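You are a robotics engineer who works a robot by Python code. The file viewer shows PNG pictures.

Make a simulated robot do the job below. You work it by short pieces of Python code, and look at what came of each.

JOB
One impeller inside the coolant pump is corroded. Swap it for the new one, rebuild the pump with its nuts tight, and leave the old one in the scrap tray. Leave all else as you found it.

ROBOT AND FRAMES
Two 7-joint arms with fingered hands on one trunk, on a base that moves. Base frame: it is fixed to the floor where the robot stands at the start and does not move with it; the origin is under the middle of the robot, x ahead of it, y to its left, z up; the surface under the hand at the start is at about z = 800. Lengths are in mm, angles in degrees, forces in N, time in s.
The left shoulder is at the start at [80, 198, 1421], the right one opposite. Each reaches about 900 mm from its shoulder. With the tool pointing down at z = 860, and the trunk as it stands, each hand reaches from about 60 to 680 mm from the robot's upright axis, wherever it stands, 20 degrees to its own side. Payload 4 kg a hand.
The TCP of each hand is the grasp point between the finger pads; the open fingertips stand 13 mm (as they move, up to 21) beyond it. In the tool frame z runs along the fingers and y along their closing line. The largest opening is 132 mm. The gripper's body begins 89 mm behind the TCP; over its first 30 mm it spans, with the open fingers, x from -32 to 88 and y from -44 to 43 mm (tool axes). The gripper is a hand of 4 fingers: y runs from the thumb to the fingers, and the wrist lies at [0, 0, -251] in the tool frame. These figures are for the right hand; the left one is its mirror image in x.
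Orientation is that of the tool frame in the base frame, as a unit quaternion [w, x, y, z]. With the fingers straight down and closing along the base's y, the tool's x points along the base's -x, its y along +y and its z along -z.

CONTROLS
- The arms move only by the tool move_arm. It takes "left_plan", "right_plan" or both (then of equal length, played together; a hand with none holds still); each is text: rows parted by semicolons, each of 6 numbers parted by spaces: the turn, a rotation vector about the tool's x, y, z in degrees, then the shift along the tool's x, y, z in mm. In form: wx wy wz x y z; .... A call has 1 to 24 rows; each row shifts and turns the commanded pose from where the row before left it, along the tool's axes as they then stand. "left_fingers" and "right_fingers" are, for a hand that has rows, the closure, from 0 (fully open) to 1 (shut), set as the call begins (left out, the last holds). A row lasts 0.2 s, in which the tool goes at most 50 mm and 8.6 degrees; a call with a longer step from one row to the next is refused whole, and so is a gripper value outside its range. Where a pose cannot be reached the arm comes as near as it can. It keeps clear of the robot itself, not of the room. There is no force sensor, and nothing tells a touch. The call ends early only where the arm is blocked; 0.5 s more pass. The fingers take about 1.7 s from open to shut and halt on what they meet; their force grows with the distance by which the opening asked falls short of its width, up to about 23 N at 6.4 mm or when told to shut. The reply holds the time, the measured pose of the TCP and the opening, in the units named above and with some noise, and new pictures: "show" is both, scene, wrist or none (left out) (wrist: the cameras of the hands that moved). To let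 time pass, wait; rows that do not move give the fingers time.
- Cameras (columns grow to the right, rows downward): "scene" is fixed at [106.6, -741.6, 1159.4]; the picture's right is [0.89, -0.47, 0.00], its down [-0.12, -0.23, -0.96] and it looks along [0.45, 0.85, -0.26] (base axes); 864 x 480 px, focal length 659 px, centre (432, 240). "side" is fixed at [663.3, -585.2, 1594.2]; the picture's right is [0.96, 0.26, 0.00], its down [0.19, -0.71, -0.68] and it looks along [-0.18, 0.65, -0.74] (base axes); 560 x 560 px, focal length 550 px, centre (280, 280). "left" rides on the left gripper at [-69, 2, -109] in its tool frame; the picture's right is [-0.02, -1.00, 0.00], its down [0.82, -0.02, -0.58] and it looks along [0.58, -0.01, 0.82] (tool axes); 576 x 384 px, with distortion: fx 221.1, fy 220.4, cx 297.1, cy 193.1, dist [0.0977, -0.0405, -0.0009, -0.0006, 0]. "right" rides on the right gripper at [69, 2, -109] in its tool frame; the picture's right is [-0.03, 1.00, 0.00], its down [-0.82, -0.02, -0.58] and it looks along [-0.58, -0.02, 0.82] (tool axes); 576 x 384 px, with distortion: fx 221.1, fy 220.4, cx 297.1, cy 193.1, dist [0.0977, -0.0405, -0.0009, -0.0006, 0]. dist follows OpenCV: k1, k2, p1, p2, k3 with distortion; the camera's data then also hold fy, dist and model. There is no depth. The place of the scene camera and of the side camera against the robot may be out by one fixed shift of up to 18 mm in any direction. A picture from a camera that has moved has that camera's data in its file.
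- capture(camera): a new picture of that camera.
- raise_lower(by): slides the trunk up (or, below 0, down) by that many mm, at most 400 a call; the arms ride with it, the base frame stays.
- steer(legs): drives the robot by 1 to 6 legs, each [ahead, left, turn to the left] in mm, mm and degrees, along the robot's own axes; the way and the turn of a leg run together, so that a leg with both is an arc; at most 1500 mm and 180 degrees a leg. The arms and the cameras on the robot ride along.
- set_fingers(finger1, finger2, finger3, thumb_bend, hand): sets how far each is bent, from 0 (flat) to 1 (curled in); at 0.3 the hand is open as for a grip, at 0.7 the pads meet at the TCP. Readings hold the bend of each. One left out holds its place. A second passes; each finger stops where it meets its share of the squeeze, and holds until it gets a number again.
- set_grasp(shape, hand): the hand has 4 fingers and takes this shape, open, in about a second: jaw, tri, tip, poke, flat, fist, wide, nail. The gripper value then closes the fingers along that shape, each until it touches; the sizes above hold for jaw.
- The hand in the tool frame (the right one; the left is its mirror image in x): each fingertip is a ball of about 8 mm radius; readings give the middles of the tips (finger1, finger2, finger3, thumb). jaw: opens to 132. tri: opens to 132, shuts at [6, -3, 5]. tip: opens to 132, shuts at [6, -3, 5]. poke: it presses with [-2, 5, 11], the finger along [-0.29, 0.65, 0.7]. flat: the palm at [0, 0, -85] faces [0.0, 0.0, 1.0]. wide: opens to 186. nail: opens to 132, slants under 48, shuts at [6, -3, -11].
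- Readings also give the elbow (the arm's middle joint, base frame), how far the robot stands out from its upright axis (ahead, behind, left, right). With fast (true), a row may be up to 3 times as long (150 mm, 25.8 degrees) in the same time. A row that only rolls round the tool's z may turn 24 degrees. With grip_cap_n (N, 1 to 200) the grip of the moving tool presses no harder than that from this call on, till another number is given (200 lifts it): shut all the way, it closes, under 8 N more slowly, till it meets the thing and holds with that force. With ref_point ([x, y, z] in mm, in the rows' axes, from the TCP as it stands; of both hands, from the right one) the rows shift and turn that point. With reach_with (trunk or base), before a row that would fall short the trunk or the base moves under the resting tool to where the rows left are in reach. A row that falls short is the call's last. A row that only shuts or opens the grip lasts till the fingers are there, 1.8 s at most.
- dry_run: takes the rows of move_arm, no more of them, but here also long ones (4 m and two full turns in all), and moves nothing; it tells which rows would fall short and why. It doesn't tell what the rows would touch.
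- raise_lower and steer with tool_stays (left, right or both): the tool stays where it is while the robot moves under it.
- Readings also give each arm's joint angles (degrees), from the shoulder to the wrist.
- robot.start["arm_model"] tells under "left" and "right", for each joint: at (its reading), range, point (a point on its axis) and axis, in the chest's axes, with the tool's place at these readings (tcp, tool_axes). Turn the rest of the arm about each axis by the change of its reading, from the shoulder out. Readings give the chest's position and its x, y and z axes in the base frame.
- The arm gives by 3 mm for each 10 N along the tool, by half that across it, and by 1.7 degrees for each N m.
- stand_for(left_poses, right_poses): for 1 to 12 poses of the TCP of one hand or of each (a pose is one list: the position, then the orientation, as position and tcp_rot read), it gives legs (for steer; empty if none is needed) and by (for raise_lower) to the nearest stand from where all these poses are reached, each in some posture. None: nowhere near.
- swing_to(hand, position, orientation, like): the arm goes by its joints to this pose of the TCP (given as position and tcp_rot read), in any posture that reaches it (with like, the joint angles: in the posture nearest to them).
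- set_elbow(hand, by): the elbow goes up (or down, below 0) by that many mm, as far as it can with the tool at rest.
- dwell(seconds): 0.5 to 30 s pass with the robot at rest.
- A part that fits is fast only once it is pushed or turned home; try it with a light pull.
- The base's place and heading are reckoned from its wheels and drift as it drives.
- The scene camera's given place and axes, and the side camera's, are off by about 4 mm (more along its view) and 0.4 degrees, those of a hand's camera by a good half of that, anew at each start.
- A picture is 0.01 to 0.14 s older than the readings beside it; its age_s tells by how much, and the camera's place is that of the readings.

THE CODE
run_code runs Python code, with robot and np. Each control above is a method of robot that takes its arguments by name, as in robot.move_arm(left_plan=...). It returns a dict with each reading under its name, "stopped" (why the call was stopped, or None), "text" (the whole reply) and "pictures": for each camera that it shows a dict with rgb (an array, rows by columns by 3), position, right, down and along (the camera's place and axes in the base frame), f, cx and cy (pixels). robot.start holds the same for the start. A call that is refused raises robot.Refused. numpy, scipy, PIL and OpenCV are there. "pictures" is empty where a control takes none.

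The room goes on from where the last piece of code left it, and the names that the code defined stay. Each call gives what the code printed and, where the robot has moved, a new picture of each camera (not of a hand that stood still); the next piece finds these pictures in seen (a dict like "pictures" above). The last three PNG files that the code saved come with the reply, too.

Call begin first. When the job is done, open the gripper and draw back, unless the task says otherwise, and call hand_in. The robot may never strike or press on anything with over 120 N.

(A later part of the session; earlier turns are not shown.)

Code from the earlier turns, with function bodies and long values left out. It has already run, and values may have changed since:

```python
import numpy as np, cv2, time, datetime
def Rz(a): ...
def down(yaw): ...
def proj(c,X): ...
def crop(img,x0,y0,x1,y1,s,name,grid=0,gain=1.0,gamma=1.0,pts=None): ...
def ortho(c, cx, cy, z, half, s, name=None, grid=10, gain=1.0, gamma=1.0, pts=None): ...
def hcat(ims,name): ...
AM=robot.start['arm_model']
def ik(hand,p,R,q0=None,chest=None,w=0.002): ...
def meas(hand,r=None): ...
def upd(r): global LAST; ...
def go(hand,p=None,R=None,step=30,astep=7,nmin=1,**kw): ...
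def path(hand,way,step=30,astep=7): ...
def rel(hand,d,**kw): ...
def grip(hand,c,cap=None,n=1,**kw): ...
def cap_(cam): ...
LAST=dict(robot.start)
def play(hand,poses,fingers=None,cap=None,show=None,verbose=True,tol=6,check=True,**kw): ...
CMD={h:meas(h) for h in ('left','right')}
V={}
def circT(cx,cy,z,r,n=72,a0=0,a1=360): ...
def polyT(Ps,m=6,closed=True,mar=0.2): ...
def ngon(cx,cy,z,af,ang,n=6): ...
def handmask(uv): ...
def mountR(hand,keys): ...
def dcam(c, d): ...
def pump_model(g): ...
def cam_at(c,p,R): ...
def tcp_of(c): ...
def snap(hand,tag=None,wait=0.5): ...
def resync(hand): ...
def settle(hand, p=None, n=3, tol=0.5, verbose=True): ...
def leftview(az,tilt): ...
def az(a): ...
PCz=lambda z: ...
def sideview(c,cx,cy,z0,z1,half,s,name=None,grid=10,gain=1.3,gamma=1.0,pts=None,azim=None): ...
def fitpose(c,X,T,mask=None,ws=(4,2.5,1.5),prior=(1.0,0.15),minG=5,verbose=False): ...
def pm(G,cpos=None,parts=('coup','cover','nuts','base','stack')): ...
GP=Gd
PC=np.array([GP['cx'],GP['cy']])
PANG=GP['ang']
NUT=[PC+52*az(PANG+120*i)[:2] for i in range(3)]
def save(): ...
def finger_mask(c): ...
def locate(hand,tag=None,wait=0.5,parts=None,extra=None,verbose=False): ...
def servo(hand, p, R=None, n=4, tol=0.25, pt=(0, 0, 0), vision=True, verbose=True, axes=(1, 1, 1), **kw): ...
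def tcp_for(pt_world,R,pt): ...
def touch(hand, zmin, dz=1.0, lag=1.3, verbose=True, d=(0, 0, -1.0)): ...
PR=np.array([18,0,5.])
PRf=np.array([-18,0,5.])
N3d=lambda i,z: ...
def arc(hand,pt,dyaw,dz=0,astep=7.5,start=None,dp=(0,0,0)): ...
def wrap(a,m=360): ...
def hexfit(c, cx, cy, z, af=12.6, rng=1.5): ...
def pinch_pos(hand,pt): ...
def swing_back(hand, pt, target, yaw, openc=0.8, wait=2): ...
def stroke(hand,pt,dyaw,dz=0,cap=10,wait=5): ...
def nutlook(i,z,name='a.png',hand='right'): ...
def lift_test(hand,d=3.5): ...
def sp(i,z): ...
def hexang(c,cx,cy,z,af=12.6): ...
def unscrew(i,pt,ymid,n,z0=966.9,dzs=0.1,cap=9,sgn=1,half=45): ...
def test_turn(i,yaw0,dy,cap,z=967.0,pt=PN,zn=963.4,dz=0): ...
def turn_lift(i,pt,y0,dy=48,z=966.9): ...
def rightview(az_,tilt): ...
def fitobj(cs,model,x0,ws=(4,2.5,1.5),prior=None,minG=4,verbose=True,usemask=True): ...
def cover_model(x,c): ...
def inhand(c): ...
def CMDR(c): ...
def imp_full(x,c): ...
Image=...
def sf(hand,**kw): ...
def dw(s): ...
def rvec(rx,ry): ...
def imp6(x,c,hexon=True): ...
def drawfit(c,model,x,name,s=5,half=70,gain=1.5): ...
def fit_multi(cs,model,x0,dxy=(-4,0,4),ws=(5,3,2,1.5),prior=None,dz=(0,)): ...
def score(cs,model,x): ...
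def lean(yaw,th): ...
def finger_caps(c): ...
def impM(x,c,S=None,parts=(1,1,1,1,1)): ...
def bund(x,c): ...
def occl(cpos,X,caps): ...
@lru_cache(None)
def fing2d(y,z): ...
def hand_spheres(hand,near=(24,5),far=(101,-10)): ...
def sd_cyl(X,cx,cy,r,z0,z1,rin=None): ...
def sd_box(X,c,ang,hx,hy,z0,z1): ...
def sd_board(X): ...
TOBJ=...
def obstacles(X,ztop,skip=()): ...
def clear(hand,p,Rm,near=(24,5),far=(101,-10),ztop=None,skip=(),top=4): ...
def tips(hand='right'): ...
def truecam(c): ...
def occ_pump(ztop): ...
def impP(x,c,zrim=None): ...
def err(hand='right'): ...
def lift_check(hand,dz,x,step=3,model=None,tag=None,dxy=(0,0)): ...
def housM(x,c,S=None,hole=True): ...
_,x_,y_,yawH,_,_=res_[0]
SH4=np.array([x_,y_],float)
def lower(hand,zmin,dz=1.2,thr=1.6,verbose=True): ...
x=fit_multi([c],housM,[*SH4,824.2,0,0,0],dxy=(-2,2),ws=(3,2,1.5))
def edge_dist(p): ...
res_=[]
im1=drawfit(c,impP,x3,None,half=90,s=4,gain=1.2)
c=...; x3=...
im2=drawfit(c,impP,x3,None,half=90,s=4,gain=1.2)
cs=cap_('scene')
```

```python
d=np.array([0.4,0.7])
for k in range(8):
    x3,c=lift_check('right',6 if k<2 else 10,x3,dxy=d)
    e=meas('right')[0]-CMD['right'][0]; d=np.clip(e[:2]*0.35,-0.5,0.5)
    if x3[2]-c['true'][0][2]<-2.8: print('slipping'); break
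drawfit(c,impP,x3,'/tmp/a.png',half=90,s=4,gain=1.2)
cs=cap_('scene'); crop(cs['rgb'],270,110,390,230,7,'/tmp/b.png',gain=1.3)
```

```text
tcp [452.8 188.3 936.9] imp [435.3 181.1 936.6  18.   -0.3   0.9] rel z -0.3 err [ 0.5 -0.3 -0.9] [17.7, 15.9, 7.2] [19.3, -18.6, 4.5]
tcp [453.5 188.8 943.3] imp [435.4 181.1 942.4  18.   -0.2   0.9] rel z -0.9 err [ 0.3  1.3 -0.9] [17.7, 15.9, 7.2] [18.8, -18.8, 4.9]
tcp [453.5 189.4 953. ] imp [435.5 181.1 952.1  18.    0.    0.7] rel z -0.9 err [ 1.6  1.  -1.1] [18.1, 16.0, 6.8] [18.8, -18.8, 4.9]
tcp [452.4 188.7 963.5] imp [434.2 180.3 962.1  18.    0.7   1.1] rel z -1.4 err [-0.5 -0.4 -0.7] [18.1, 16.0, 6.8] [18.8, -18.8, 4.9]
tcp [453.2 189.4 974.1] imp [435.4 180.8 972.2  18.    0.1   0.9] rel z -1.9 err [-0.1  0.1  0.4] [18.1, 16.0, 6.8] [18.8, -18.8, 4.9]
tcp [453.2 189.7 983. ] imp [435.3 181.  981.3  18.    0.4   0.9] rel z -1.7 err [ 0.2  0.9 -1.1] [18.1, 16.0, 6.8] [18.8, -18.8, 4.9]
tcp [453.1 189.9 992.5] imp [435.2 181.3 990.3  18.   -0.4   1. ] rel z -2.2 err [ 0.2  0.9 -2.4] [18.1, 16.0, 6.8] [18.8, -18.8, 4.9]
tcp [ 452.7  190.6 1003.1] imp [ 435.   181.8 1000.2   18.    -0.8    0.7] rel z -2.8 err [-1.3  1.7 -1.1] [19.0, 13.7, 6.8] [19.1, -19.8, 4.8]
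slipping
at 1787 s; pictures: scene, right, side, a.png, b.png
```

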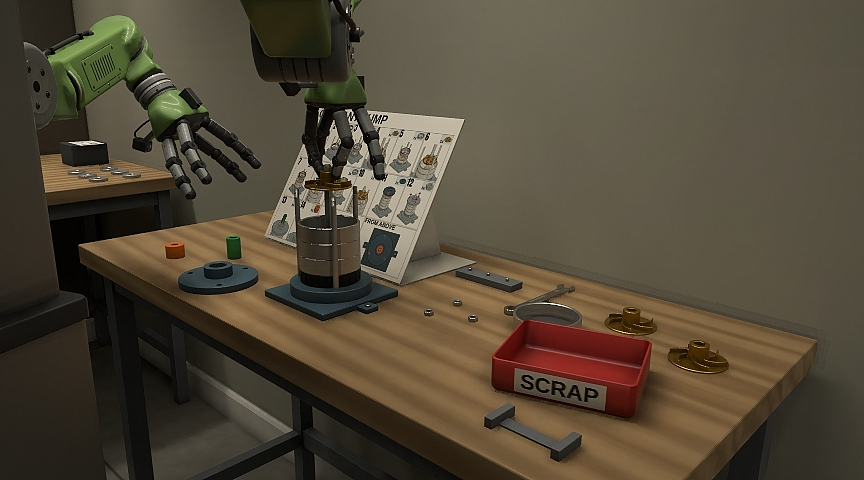

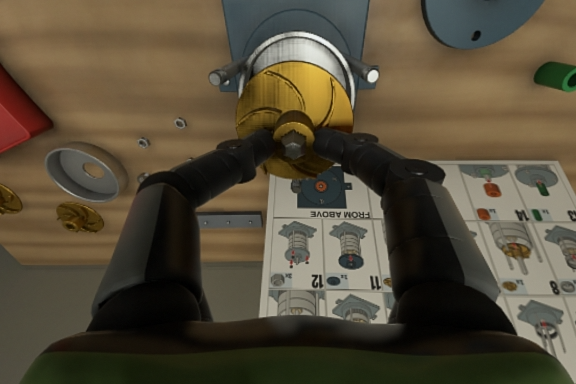

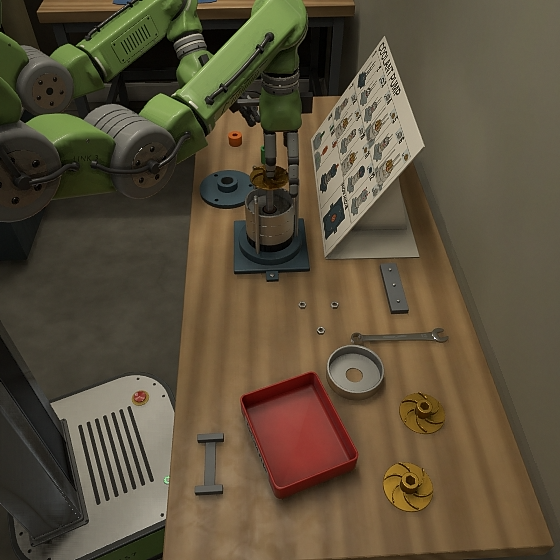

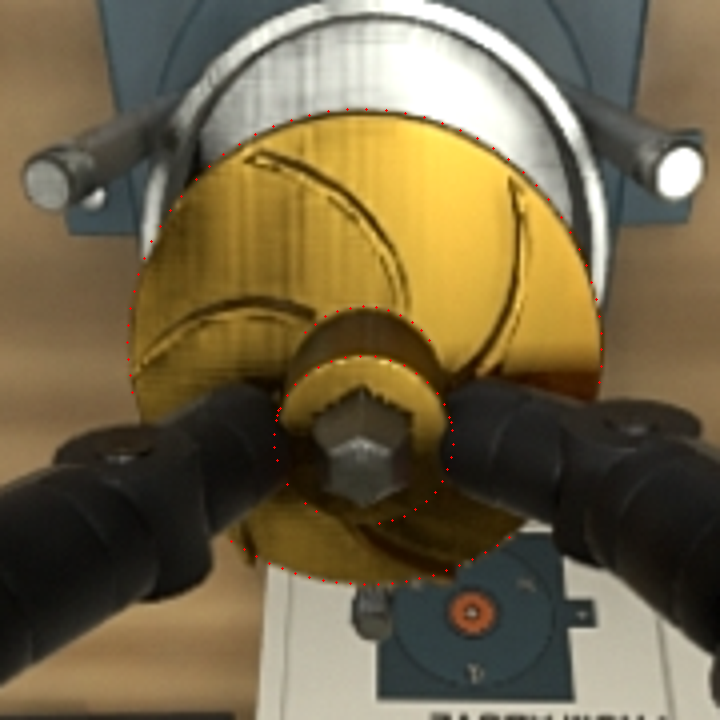

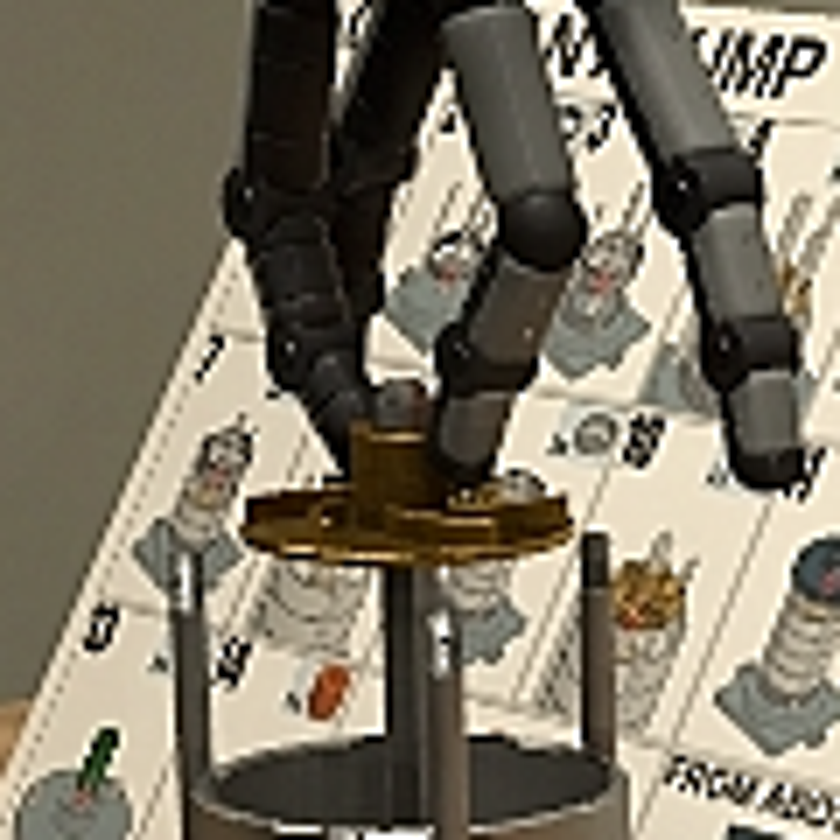

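```python
d=np.array([-0.5,-0.8])
for k in range(4):
    x3,c=lift_check('right',-17,x3,dxy=d,step=4); d=np.array([0,-0.3])
x3,c=lift_check('right',-4,x3,step=2)
x3,c=lift_check('right',-3,x3,step=2)
cs=cap_('scene'); crop(cs['rgb'],270,140,390,260,7,'/tmp/b.png',gain=1.3)
```

```text
tcp [452.6 189.6 986.4] imp [435.  181.2 984.1  18.   -0.3   1.1] rel z -2.3 err [-0.1  1.3 -1. ] [18.1, 14.7, 6.2] [19.4, -19.0, 4.1]
tcp [450.7 188.5 968.7] imp [433.3 180.5 966.1  18.   -0.6   0.8] rel z -2.7 err [-2.2  0.1 -1.8] [18.1, 14.7, 6.2] [19.4, -19.0, 4.1]
tcp [453.1 189.3 952.4] imp [431.3 179.2 948.   18.    3.9  -9.9] rel z -4.4 err [ 0.6  1.8 -0.9] [18.1, 14.7, 6.2] [19.4, -19.0, 4.1]
tcp [452.8 188.2 935.9] imp [431.6 179.4 932.4  18.    3.1  -8.8] rel z -3.5 err [-0.6  0.3 -0.2] [18.1, 14.7, 6.2] [19.4, -19.0, 4.1]
tcp [453.5 188.1 931.7] imp [431.  179.6 928.2  18.    2.9 -10.8] rel z -3.5 err [ 1.1  0.5 -1. ] [18.1, 14.7, 6.2] [19.4, -19.0, 4.1]
tcp [453.  188.2 930.3] imp [430.9 179.3 928.4  18.    3.6 -10.2] rel z -1.9 err [-0.8  0.5  0.5] [18.1, 14.7, 6.2] [19.4, -19.0, 4.1]
at 1796 s; pictures: scene, right, side, b.png
```

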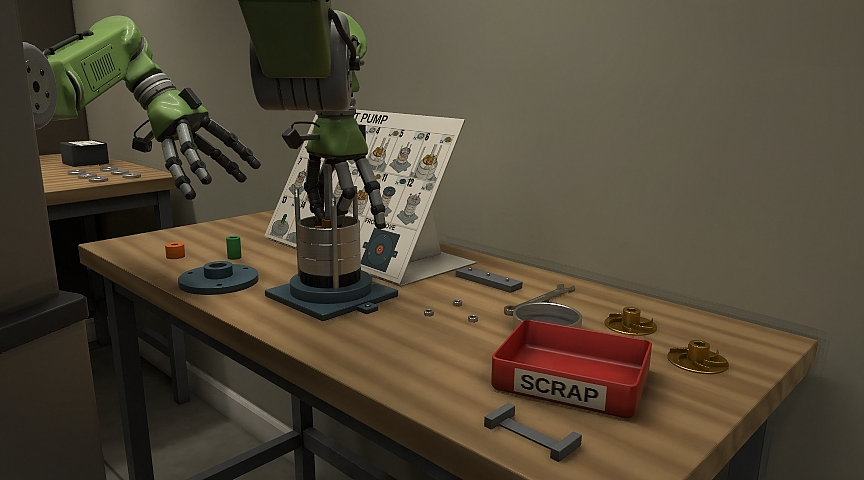

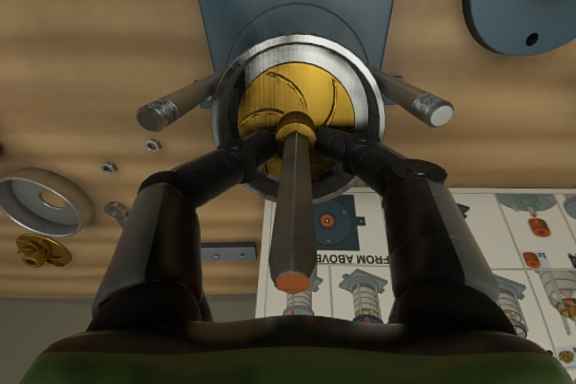

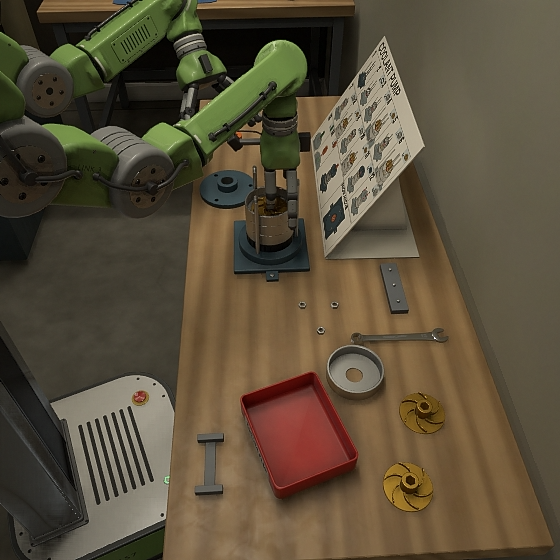

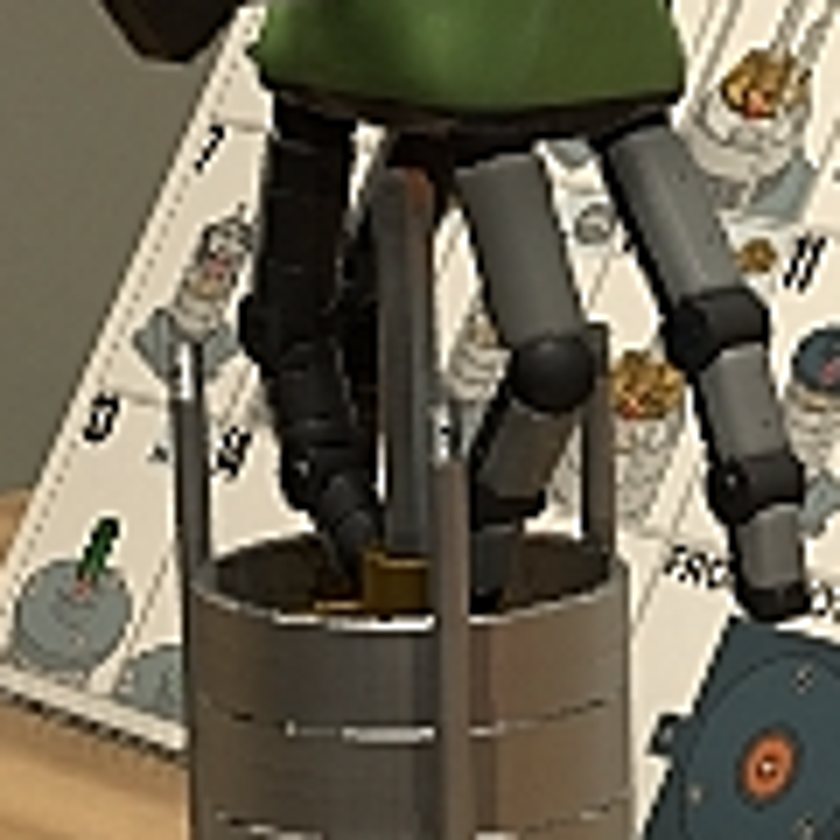

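```python
sf('right',finger1=0.6,thumb_bend=0.6); dw(0.7)
rel('right',[-0.5,-1.5,20],step=6)
sf('right',finger1=0.55,thumb_bend=0.55)
rel('right',[0,0,95],step=15)
upd(robot.set_grasp(shape='jaw',hand='right'))
def sideR(hand,a,th):
    # hand stands at azimuth a from the object, leaning th from vertical, camera on top
    z=-(np.r_[az(a)[:2],0]*np.sin(np.radians(th))+np.array([0,0,1.])*np.cos(np.radians(th)))
    up=-np.r_[az(a)[:2],0]*np.cos(np.radians(th))+np.array([0,0,1.])*np.sin(np.radians(th))
    x=up if hand=='right' else -up
    return np.c_[x,np.cross(z,x),z]
PLf=np.array([18.,0,5])
def far(hand): return PRf if hand=='right' else PLf
print(np.allclose(sideR('right',258,72),lean(258,-72)))
for zt in (921.3,897.3,873.3):
  for a,th in((258,60),(258,66),(258,72),(258,80),(268,66),(268,72),(318,72),(318,85)):
    Rm=sideR('right',a,th); p=tcp_for([*PC,zt-10],Rm,PRf)
    print(zt,a,th,clear('right',p,Rm,near=(74,5),far=(48,5),ztop=zt,skip=('stack',),top=3))
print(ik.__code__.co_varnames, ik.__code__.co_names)
print(ik('right',tcp_for([*PC,911],sideR('right',258,70),PRf),sideR('right',258,70),np.array(LAST['right_joint angles'])))
```

```text
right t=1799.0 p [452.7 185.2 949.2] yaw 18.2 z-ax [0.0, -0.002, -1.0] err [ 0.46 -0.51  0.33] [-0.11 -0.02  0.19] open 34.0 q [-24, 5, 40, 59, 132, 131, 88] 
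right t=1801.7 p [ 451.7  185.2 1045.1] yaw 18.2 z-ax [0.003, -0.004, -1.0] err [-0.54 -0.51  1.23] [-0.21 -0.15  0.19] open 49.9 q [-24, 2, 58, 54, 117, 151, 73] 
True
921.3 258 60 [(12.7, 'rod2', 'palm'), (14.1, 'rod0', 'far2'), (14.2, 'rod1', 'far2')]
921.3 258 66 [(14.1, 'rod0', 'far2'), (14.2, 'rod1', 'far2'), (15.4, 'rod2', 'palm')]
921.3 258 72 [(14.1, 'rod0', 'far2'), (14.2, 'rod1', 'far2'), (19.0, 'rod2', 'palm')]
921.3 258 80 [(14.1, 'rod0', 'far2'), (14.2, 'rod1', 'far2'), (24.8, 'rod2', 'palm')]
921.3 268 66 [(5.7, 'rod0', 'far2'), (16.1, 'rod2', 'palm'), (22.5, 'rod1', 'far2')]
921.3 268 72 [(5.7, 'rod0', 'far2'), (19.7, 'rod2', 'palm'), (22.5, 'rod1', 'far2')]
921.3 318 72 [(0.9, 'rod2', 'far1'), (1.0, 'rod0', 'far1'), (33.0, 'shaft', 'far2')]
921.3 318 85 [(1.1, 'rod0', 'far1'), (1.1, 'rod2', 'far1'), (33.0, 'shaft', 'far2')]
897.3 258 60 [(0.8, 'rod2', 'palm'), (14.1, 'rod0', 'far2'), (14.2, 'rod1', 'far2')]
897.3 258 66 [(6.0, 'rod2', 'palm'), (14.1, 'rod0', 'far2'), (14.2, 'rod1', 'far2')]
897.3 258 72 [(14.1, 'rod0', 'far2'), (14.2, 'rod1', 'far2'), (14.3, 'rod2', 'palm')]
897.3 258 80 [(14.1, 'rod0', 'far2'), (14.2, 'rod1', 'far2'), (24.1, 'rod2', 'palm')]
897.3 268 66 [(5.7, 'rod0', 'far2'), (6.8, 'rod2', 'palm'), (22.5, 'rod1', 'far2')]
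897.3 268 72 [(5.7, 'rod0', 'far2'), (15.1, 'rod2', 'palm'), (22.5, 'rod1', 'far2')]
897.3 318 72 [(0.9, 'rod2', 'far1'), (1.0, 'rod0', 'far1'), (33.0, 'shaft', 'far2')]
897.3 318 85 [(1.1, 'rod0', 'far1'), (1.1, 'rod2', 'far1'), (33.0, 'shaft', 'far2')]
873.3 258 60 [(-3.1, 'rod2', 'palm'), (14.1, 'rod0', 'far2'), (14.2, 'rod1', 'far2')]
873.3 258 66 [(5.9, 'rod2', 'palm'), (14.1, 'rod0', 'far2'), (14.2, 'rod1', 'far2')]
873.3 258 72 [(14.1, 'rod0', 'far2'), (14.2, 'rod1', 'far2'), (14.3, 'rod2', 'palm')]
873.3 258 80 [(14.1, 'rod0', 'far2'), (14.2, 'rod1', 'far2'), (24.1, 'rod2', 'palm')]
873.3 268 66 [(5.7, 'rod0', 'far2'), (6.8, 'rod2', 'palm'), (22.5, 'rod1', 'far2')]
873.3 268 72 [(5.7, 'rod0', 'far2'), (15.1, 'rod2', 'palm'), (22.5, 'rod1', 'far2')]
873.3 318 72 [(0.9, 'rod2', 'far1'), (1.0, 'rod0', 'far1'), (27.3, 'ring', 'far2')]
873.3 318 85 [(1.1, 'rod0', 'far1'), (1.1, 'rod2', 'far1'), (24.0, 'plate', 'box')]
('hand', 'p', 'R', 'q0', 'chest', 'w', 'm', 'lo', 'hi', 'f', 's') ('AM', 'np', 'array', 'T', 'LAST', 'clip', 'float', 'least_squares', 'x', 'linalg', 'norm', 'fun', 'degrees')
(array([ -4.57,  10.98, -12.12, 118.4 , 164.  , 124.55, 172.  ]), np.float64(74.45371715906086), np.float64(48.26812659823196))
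at 1803 s; pictures: scene, right, side
```

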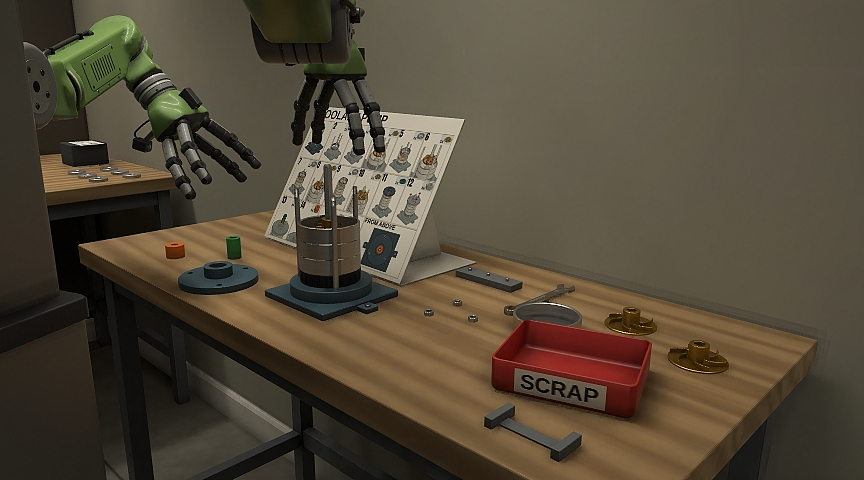

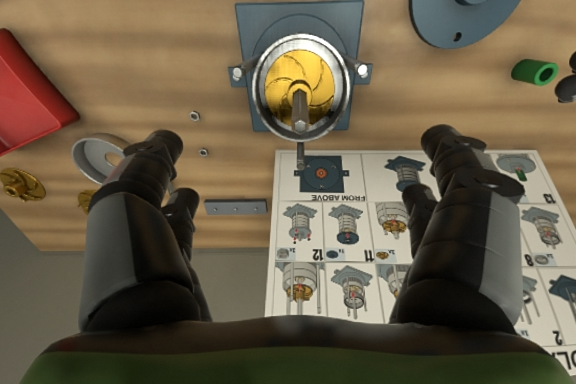

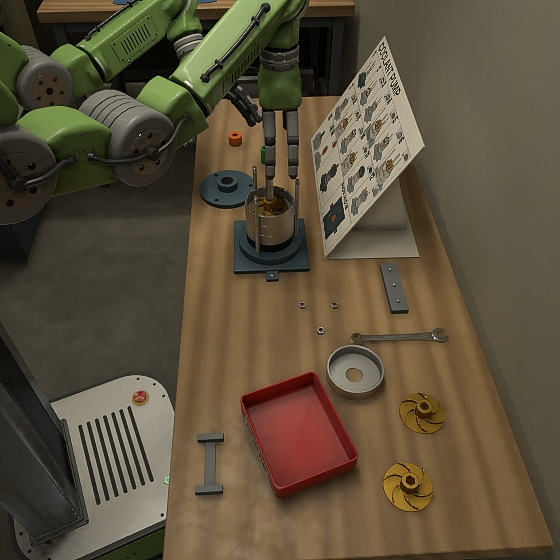

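```python
rng=np.random.default_rng(0)
def iks(hand,p,Rm,n=14):
    m=AM[hand]; lo,hi=np.array(m['range']).T; out=[]
    for k in range(n):
        q,e1,e2=ik(hand,p,Rm,lo+(hi-lo)*(0.15+0.7*rng.random(7)))
        if e1<2 and e2<1: out.append(np.round(q).astype(int).tolist())
    return sorted(out)
for hand,a in(('right',258),('left',138),('left',258)):
    for z in(863,911,1035):
        Rm=sideR(hand,a,70); print(hand,a,z); print(*iks(hand,tcp_for([*PC,z],Rm,far(hand)),Rm,n=10),sep='\n')
```

```text
right 258 863
[-13, -42, 68, 31, 121, -30, -27]
[-13, -41, 86, 2, -60, 37, 117]
right 258 911
[-13, -54, 94, 14, -71, 31, 133]
[-13, -53, 85, 29, 115, -29, -21]
[-13, -53, 95, 13, -70, 32, 132]
[-13, -34, 32, 79, 77, -30, 21]
[-13, -28, 20, 87, 73, -31, 26]
[-13, -27, 19, 88, 72, -31, 26]
[-13, -21, 7, 96, 70, -31, 30]
[-13, -15, -6, 103, -127, 32, -165]
right 258 1035
[-13, -61, 74, 75, 62, -35, 42]
[-13, -56, 65, 82, -141, 38, -153]
[-13, -51, 58, 87, 56, -40, 51]
[-13, -46, 49, 93, 54, -42, 55]
[-13, -34, 27, 108, 51, -47, 62]
[-13, -23, 8, 119, 50, -50, 65]
[-13, -16, -5, 126, 49, -50, 66]
left 138 863
[5, 0, 30, 35, 101, -95, 6]
[5, 0, 51, 2, 102, -90, -8]
[5, 0, 51, 2, 102, -90, -8]
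[5, 3, 18, 46, 101, -96, 9]
[5, 11, 0, 60, 101, -97, 12]
[5, 19, -16, 68, -138, 97, 134]
[5, 24, -26, 72, 101, -97, 12]
left 138 911
[5, -12, 56, 24, 101, -96, 9]
[5, -11, 68, 2, -134, 93, 124]
[5, -6, 31, 51, 102, -99, 19]
[5, -1, 19, 61, 102, -100, 22]
[5, 2, 12, 67, 102, -101, 23]
[5, 8, 0, 74, -141, 101, 142]
[5, 10, -5, 77, 102, -102, 25]
[5, 21, -26, 87, -141, 101, 142]
left 138 1035
[5, -29, 93, 15, -140, 100, 139]
[5, -25, 70, 45, 103, -105, 34]
[5, -22, 61, 54, 104, -107, 38]
[5, -20, 56, 59, 104, -108, 40]
[5, -6, 25, 83, 106, -111, 49]
[5, 0, 13, 91, 107, -112, 51]
[5, 13, -13, 106, 107, -113, 53]
left 258 863
[-57, 11, 23, 28, 78, 103, -4]
[-57, 11, 24, 27, 78, 103, -4]
[-57, 12, 36, 6, 79, 99, 5]
[-57, 13, 15, 37, 78, 104, -7]
[-57, 14, 13, 38, 78, 104, -8]
[-57, 14, 13, 38, 78, 104, -8]
[-57, 18, 3, 46, 77, 105, -10]
[-57, 21, -5, 52, 77, 105, -11]
left 258 911
[-57, 0, 40, 31, 77, 107, -14]
[-57, 1, 57, 2, 78, 102, -2]
[-57, 4, 26, 45, 76, 109, -19]
[-57, 6, 18, 52, -34, -110, -130]
[-57, 8, 14, 56, 75, 110, -22]
[-57, 20, -12, 72, 74, 111, -25]
[-57, 23, -18, 74, 74, 111, -25]
[-57, 23, -17, 74, 74, 111, -25]
left 258 1035
[-57, -18, 82, 17, 74, 112, -26]
[-57, -17, 71, 33, 72, 115, -33]
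[-57, -8, 44, 61, 69, 120, -45]
[-57, -6, 38, 65, -30, -120, -144]
[-57, -3, 31, 71, 67, 121, -49]
[-57, 9, 6, 88, 66, 123, -53]
[-57, 19, -15, 99, 65, 124, -54]
[-57, 20, -15, 99, -29, -124, -148]
at 1803 s; pictures: none, as the robot has not moved
```

```python
TH=68
res_=[]
for x_ in range(230,530,15):
  for y_ in list(range(-130,60,15))+list(range(300,640,15)):
    D=obstacles(np.array([[x_,y_,806.],[x_,y_,824.]]),921.3,('table',)); b=min(min(v.min() for v in D.values()),edge_dist((x_,y_)))-46.6
    if b<12: continue
    for a in range(110,271,15):
        Rm=sideR('left',a,TH); p=tcp_for([x_,y_,814],Rm,PLf)
        cl=clear('left',p,Rm,near=(74,5),far=(62,5),skip=('table',),top=1)[0]
        if cl[0]>8: res_.append((round(float(min(cl[0],b)),1),x_,y_,a,cl,round(float(b),1)))
res_.sort(reverse=True)
print(len(res_))
def show(rs):
    for r_ in rs:
        Rm=sideR('left',r_[3],TH); p=tcp_for([r_[1],r_[2],814],Rm,PLf)
        q,e1,e2=ik('left',p,Rm,np.array([5,8,0,74,102,-100,22.]))
        print(r_,np.round(q),round(e1,1),round(e2,1))
show([r_ for r_ in res_ if 280<r_[2]<480][:8]); print()
show([r_ for r_ in res_ if r_[2]>=480][:6]); print()
show([r_ for r_ in res_ if r_[2]<100 and r_[1]>=470][:10]); print()
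show([r_ for r_ in res_ if r_[2]<100 and r_[1]<440][:8])
print(clear('left',tcp_for([400,0,814],sideR('left',200,TH),PLf),sideR('left',200,TH),near=(74,5),far=(62,5)))
```

```text
753

(54.2, 350, 630, 140, (54.8, 'coup', 'far1'), 54.2) [ 34.  55. -12.  19.  78. -79. -13.] 98.9 31.9
(54.2, 350, 630, 110, (57.9, 'coup', 'near2'), 54.2) [ 31.  59. -12.  19.  66. -92. -21.] 127.7 43.6
(52.8, 335, 630, 110, (52.8, 'coup', 'near2'), 66.5) [ 32.  59. -12.  19.  66. -93. -22.] 125.5 43.2
(52.3, 290, 630, 110, (54.1, 'coup', 'near2'), 52.3) [ 36.  59. -12.  19.  65. -97. -23.] 120.0 41.9
(52.0, 350, 630, 125, (52.0, 'coup', 'near2'), 54.2) [ 33.  57. -12.  19.  73. -86. -16.] 114.0 38.0
(50.8, 305, 630, 110, (50.8, 'coup', 'near2'), 58.3) [ 35.  59. -12.  19.  66. -96. -22.] 121.7 42.3

(40.5, 470, -55, 155, (40.5, 'n0', 'far2'), 56.8) [-46.  -2.  -7.  74.  99. -20.  -6.] 0.0 0.0
(39.2, 470, -70, 155, (39.2, 'tray', 'near2'), 45.1) [-49.  -1.  -7.  74. 100. -17.  -8.] 0.0 0.0
(38.4, 470, -25, 230, (43.1, 'plate', 'near2'), 38.4) [-79.  41. -12.  19.  81.  88.  15.] 3.8 1.3
(38.4, 470, -25, 215, (39.5, 'plate', 'far2'), 38.4) [-78.  18.  -6.  50.  81.  78.   1.] 0.0 0.0
(38.2, 470, -40, 185, (38.2, 'tray', 'near2'), 49.8) [-68.  -1.  -5.  71.  83.  36.   2.] 0.0 0.0
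(37.7, 470, -70, 140, (37.7, 'plate', 'box'), 45.1) [-39.   3.  -7.  68.  97. -44.  -1.] 0.0 0.0
(36.7, 470, -55, 170, (36.7, 'tray', 'near2'), 56.8) [-59.  -2.  -8.  76.  75.  10.  14.] 0.0 0.0
(36.2, 470, -40, 170, (36.2, 'plate', 'far0'), 49.8) [-56.  -2.  -9.  77.  68.   7.  21.] 0.0 0.0
(33.5, 485, -70, 140, (33.5, 'plate', 'box'), 35.7) [-39.   6.  -7.  65.  98. -44.  -2.] 0.0 0.0
(33.5, 470, -85, 140, (47.5, 'tray', 'near2'), 33.5) [-41.   3.  -7.  68.  97. -41.  -2.] 0.0 0.0

(46.7, 425, -40, 245, (52.6, 'tray', 'far0'), 46.7) [-83.  43. -12.  19.  87. 102.  12.] 13.0 4.6
(46.7, 425, -40, 230, (51.9, 'plate', 'near2'), 46.7) [-85.  30.  -9.  32.  81.  98.   6.] 0.0 0.0
(46.3, 425, -25, 245, (56.7, 'plate', 'near2'), 46.3) [-82.  42. -12.  19.  87. 102.  12.] 10.3 3.7
(42.1, 425, -55, 230, (49.3, 'tray', 'far0'), 42.1) [-87.  40. -12.  19.  82.  96.  14.] 0.6 0.2
(42.1, 425, -55, 215, (49.0, 'tray', 'near2'), 42.1) [-87.  14.  -4.  53.  81.  87.  -2.] 0.0 0.0
(42.1, 425, -55, 200, (49.4, 'tray', 'near2'), 42.1) [-84.   2.  -4.  67.  83.  68.  -2.] 0.0 0.0
(42.1, 425, -55, 185, (43.9, 'plate', 'far1'), 42.1) [-76.  -6.  -5.  76.  84.  44.   1.] 0.0 0.0
(41.7, 425, -25, 230, (41.7, 'plate', 'near2'), 46.3) [-84.  25.  -7.  38.  81.  98.   3.] 0.0 0.0
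[(5.8, 'table', 'far2'), (8.8, 'plate', 'far2'), (48.6, 'ring', 'near2'), (55.2, 'rod2', 'near2')]
at 1803 s; pictures: none, as the robot has not moved
```

```python
go('right',[650,-60,1050],18,tol=12)
R0=CMD['left'][1]; Rs=sideR('left',138,TH)
pA=np.r_[np.array(PC)+150*az(138)[:2],1010]
R1=sideR('left',138,50)@Rz(180)
way=[(pA,R1),(pA,R1@Rz(-60)),(pA,R1@Rz(-120)),(pA,R1@Rz(-180)),(pA,Rs)]
print([clear('left',p,Rm,near=(74,5),far=(74,5),top=1) for p,Rm in way])
play('left',path('left',way,step=25,astep=8),tol=12)
sf('left',finger1=0.3,thumb_bend=0.3,finger2=0.35,finger3=0.35); dw(1.5); tips('left')
c=locate('left','u3a'); print(c['true'][0],meas('left')[0])
Image.fromarray(np.clip(c['rgb']*1.3,0,255).astype('uint8')).resize((1152,768),Image.BICUBIC).save('/tmp/a.png')
```

```text
right t=1806.2 p [ 651.7  -59.  1050.9] yaw 18.2 z-ax [0.003, -0.004, -1.0] err [1.7 1.  0.9] [-0.21 -0.15  0.19] open 131.9 q [17, -9, 72, 49, 120, 147, 35] 
[[(110.4, 'rod1', 'far2')], [(96.8, 'rod1', 'far2')], [(96.8, 'rod1', 'near2')], [(110.4, 'rod1', 'near2')], [(114.4, 'rod1', 'far2')]]
left t=1812.8 p [ 324.7  284.6 1009.2] yaw 179.6 z-ax [0.688, -0.627, -0.367] err [ 0.91  3.12 -0.8 ] [-0.29 -0.39 -0.36] open 131.7 q [28, -18, 69, 29, 112, -131, 31] 
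[[-17.9, 73.4, 5.3], [18.1, 66.7, 5.0], [17.6, -65.6, 4.6], [-18.8, -73.2, 6.5]] [0.29, 0.35, 0.35, 0.3]
[ 324.57  284.25 1009.32] [ 324.8  284.1 1009.2]
at 1816 s; pictures: scene, right, left, side, a.png
```

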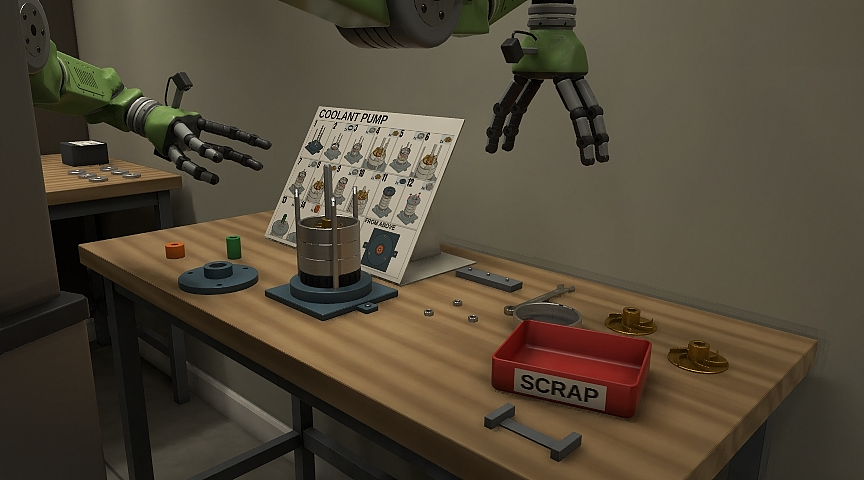

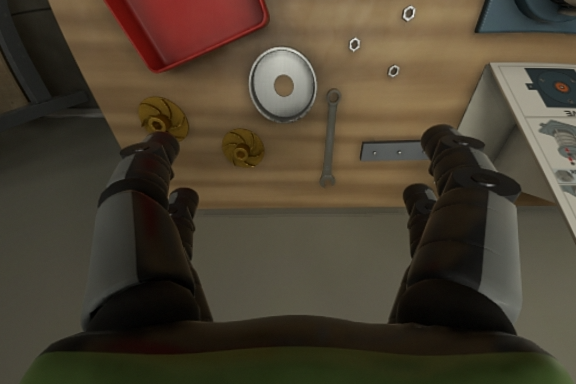

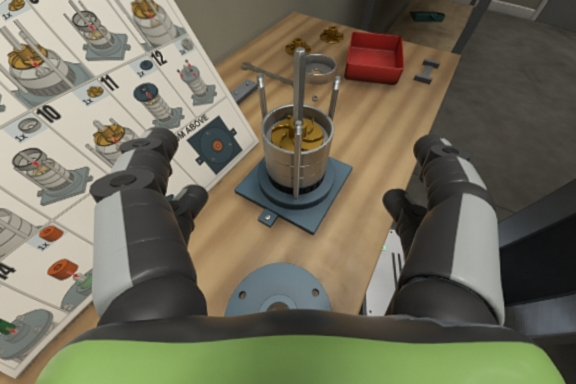

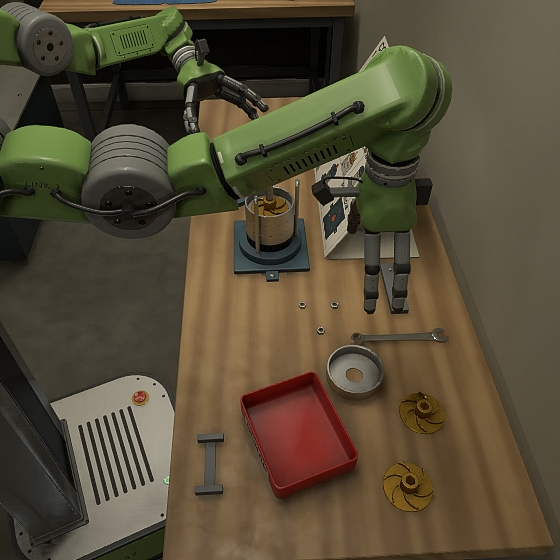

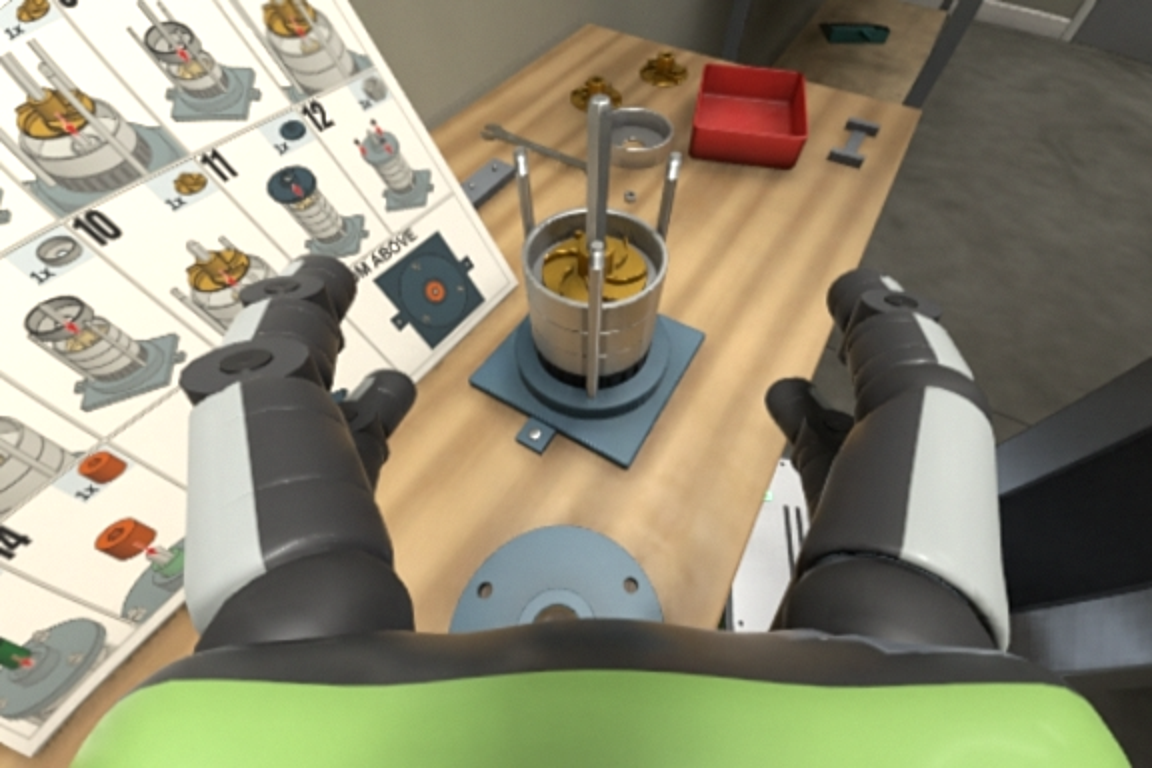

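```python
def sidepose(xy,z,back=0,a=138,th=None):
    Rm=sideR('left',a,th or TH); return tcp_for([*(np.array(xy)+back*az(a)[:2]),z],Rm,PLf),Rm
for b in (90,50,20,0): print(clear('left',*sidepose(PC,911,b),near=(74,5),far=(66,5),top=3))
go('left',*sidepose(PC,915,95),step=20,tol=10)
servo('left',[*(np.array(PC)+60*az(138)[:2]),912],Rs,pt=PLf,tol=0.8,n=2)
go('left',CMD['left'][0]-45*np.r_[az(138)[:2],0],Rs,step=10)
c=locate('left','u3b'); print(c['true'][0]+c['true'][1]@PLf,pinch_pos('left',PLf))
OCC=occ_pump(897.3)
def housS(x,c): return housM(x,c,hole=False)
xH=fit_multi([c],housS,[434.5,181.3,921.3,0,0,0],dxy=(0,),ws=(3,2,1.5))
drawfit(c,housS,xH,'/tmp/a.png',half=110,s=4,gain=1.2)
cs=cap_('scene'); crop(cs['rgb'],230,130,400,290,5,'/tmp/b.png',gain=1.3)
```

```text
[(56.1, 'stack', 'near2'), (64.1, 'rod1', 'far2'), (87.7, 'ring', 'far2')]
[(28.2, 'stack', 'far2'), (54.0, 'rod1', 'far2'), (56.8, 'rod2', 'near2')]
[(14.4, 'stack', 'far2'), (31.5, 'rod2', 'near2'), (31.6, 'rod0', 'near2')]
[(11.4, 'stack', 'far2'), (16.2, 'rod1', 'palm'), (19.5, 'rod2', 'near2')]
left t=1817.4 p [366.  245.3 931. ] yaw 179.5 z-ax [0.685, -0.627, -0.371] err [-0.23  2.03 -2.56] [-0.13 -0.18 -0.46] open 133.4 q [19, -12, 53, 29, 103, -114, 15] 
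  servo 0 [ 25.23 -23.87  -1.59] [0.24 0.29 0.39]
  servo 1 [-0.   -0.33 -0.55] [0.15 0.14 0.12]
left t=1821.1 p [423.4 190.1 931.7] yaw 179.8 z-ax [0.689, -0.624, -0.369] err [-2.28  0.04  0.59] [-0.2  -0.26 -0.2 ] open 133.4 q [7, -13, 53, 32, 100, -99, 13] 
[423.18 192.95 912.63] [421.72 191.75 913.13]
best 3731.0 [433.26 183.28 922.27  -0.     0.68  -0.26]
at 1822 s; pictures: scene, left, side, a.png, b.png
```

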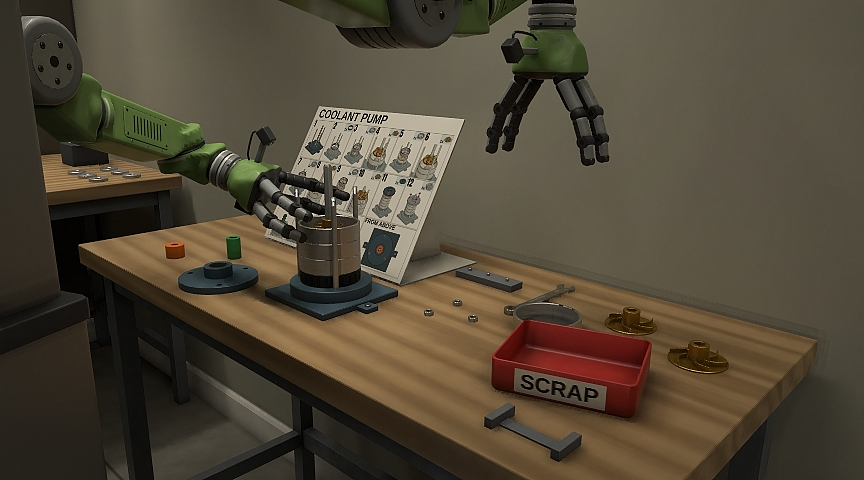

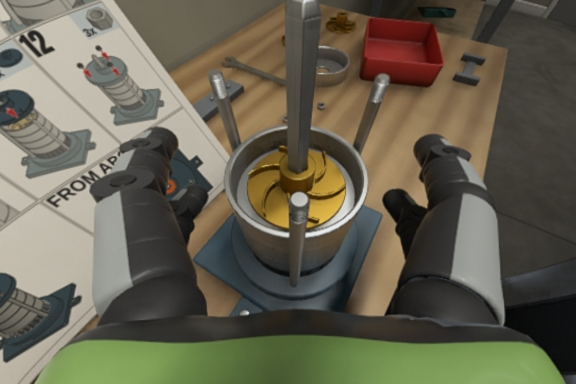

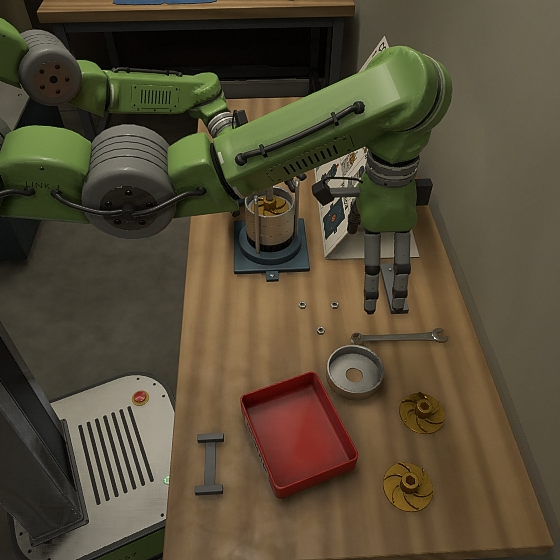

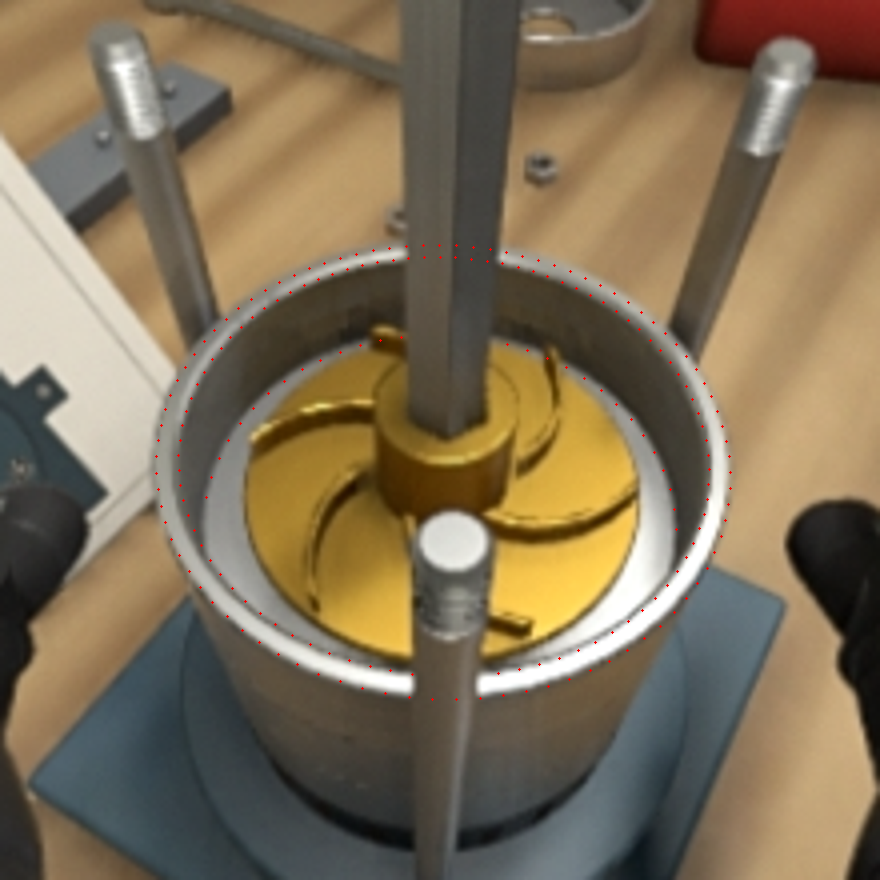

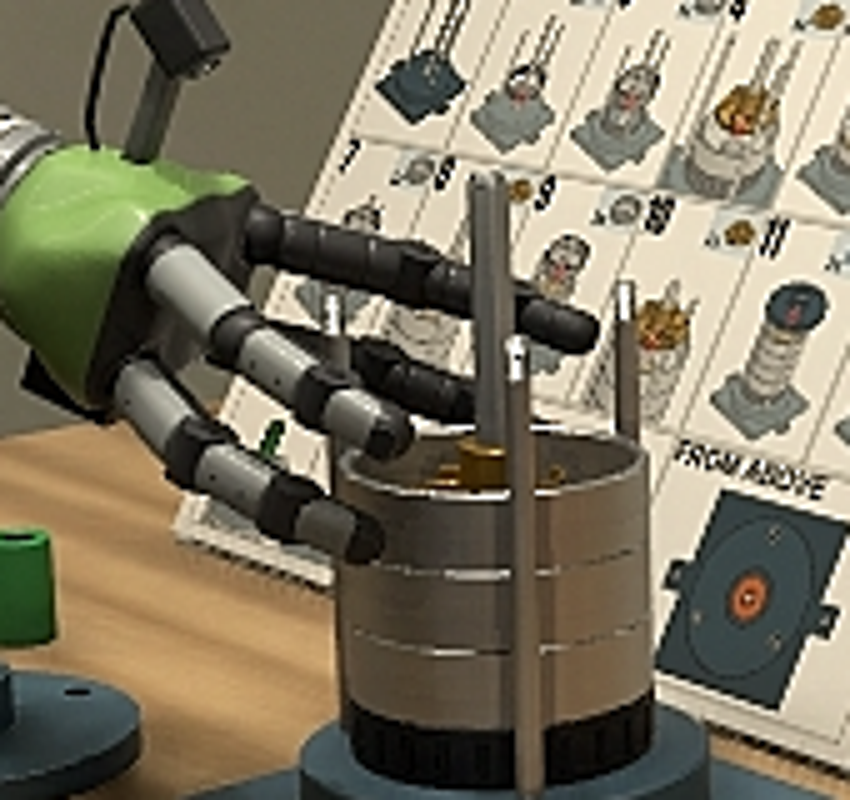

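```python
RS=dict(rr=4.0,zt=969.5,rt=3.0,af=12.0,zs=1009.0,aft=8.5)
def rodshaft(cp,S=None,zlo=None,zsh=None):
    S=S or RS; zlo=zlo or GP['ztop']+4; Xs=[];Ts=[]
    for i in range(3):
        o=np.array(NUT[i][:2]); d=cp[:2]-o; D=np.hypot(*d); a0=np.arctan2(d[1],d[0]); da=np.arccos(min(S['rr']/D,1))
        for s in(-1,1):
            for z in np.linspace(min(zlo,945),953,8):
                Xs.append([*(o+S['rr']*np.array([np.cos(a0+s*da),np.sin(a0+s*da)])),z]);Ts.append([0,0,1])
        X,T=circT(*o,S['zt'],S['rt'],n=10); Xs+=list(X);Ts+=list(T)
    d=cp[:2]-PC; a0=np.degrees(np.arctan2(d[1],d[0])); Rr=S['af']/np.sqrt(3)
    cor=np.array([np.array(PC)+Rr*az(PANG+60*k)[:2] for k in range(6)])
    ang=wrap(np.degrees(np.arctan2(*(cp[:2]-cor).T[::-1]))-a0)
    for k in(np.argmin(ang),np.argmax(ang)):
        for z in np.linspace(zsh or zlo+10,1000,14): Xs.append([*cor[k],z]);Ts.append([0,0,1])
    X,T=polyT(ngon(*PC,S['zs'],S['aft'],PANG),m=2,mar=0.3); Xs+=list(X);Ts+=list(T)
    return np.array(Xs,float),np.array(Ts,float)
def inimg(c,X,m=6):
    uv=proj(c,X); return (uv[:,0]>m)&(uv[:,0]<c['rgb'].shape[1]-m)&(uv[:,1]>m)&(uv[:,1]<c['rgb'].shape[0]-m)&((X-c['position'])@c['along']>10)
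def fcaps(c):
    if 'occ_cache' not in c or c['occ_cache'][0] is not c['position']: c['occ_cache']=(c['position'],finger_caps(c))
    return c['occ_cache'][1]
ks=['i4a','i4b','h4a','i3a','u3a','u3b']
def rsm(x,c):
    S=dict(zip(RS,x)); X,T=rodshaft(c['position'],S,zlo=949)
    return X,T,inimg(c,X)&~occl(c['position'],X,fcaps(c))
xr=fitobj([V[k] for k in ks[:4]],rsm,list(RS.values()),ws=(3,2,1.5))
for k in ks: fitobj([V[k]],rsm,xr,ws=(2,1.5))
def drawall(c,model,x,name=None,box=None,s=3,gain=1.2):
    X,T,vis=model(x,c); uv=proj(c,X[vis])
    if box is None: box=[int(v) for v in(*(uv.min(0)-12),*(uv.max(0)+12))]
    im=Image.fromarray(np.clip(c['rgb']*gain,0,255).astype('uint8')).crop(box); im=im.resize((im.width*s,im.height*s),Image.BICUBIC)
    from PIL import ImageDraw
    d=ImageDraw.Draw(im)
    for u,v in uv:
        a=(u-box[0]+0.5)*s;b=(v-box[1]+0.5)*s; d.ellipse([a-1,b-1,a+1,b+1],fill=(255,0,0))
    if name: im.save(name)
    return im
hcat([drawall(V['u3b'],rsm,xr,s=4),drawall(V['u3a'],rsm,xr,s=6)],'/tmp/a.png')
hcat([drawall(V['h4a'],rsm,xr,s=4),drawall(V['i3a'],rsm,xr,s=4)],'/tmp/b.png')
o=pm(GP,V['u3b']['position'],('base','stack')); print([a.shape for a in o])
```

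```text
fit [   4.16  969.37    3.13   12.15 1008.83    7.7 ] n [96, 96, 95, 101] cost/pt 1.15
fit [   4.16  969.      2.99   12.07 1006.84    7.07] n [97] cost/pt 0.81
fit [   4.22  969.88    3.06   12.17 1009.63    7.7 ] n [94] cost/pt 0.89
fit [   4.2   969.09    3.18   12.12 1008.7     7.78] n [96] cost/pt 1.08
fit [   3.84  969.44    3.15   12.24 1009.05    7.47] n [102] cost/pt 1.12
fit [   3.78  969.91    2.9    12.07 1009.49    9.47] n [111] cost/pt 0.78
fit [   4.01  969.92    3.1    11.15 1008.83    7.7 ] n [71] cost/pt 1.14
[(288, 3), (288, 3), (288,), (288,)]
at 1822 s; pictures: a.png, b.png
```

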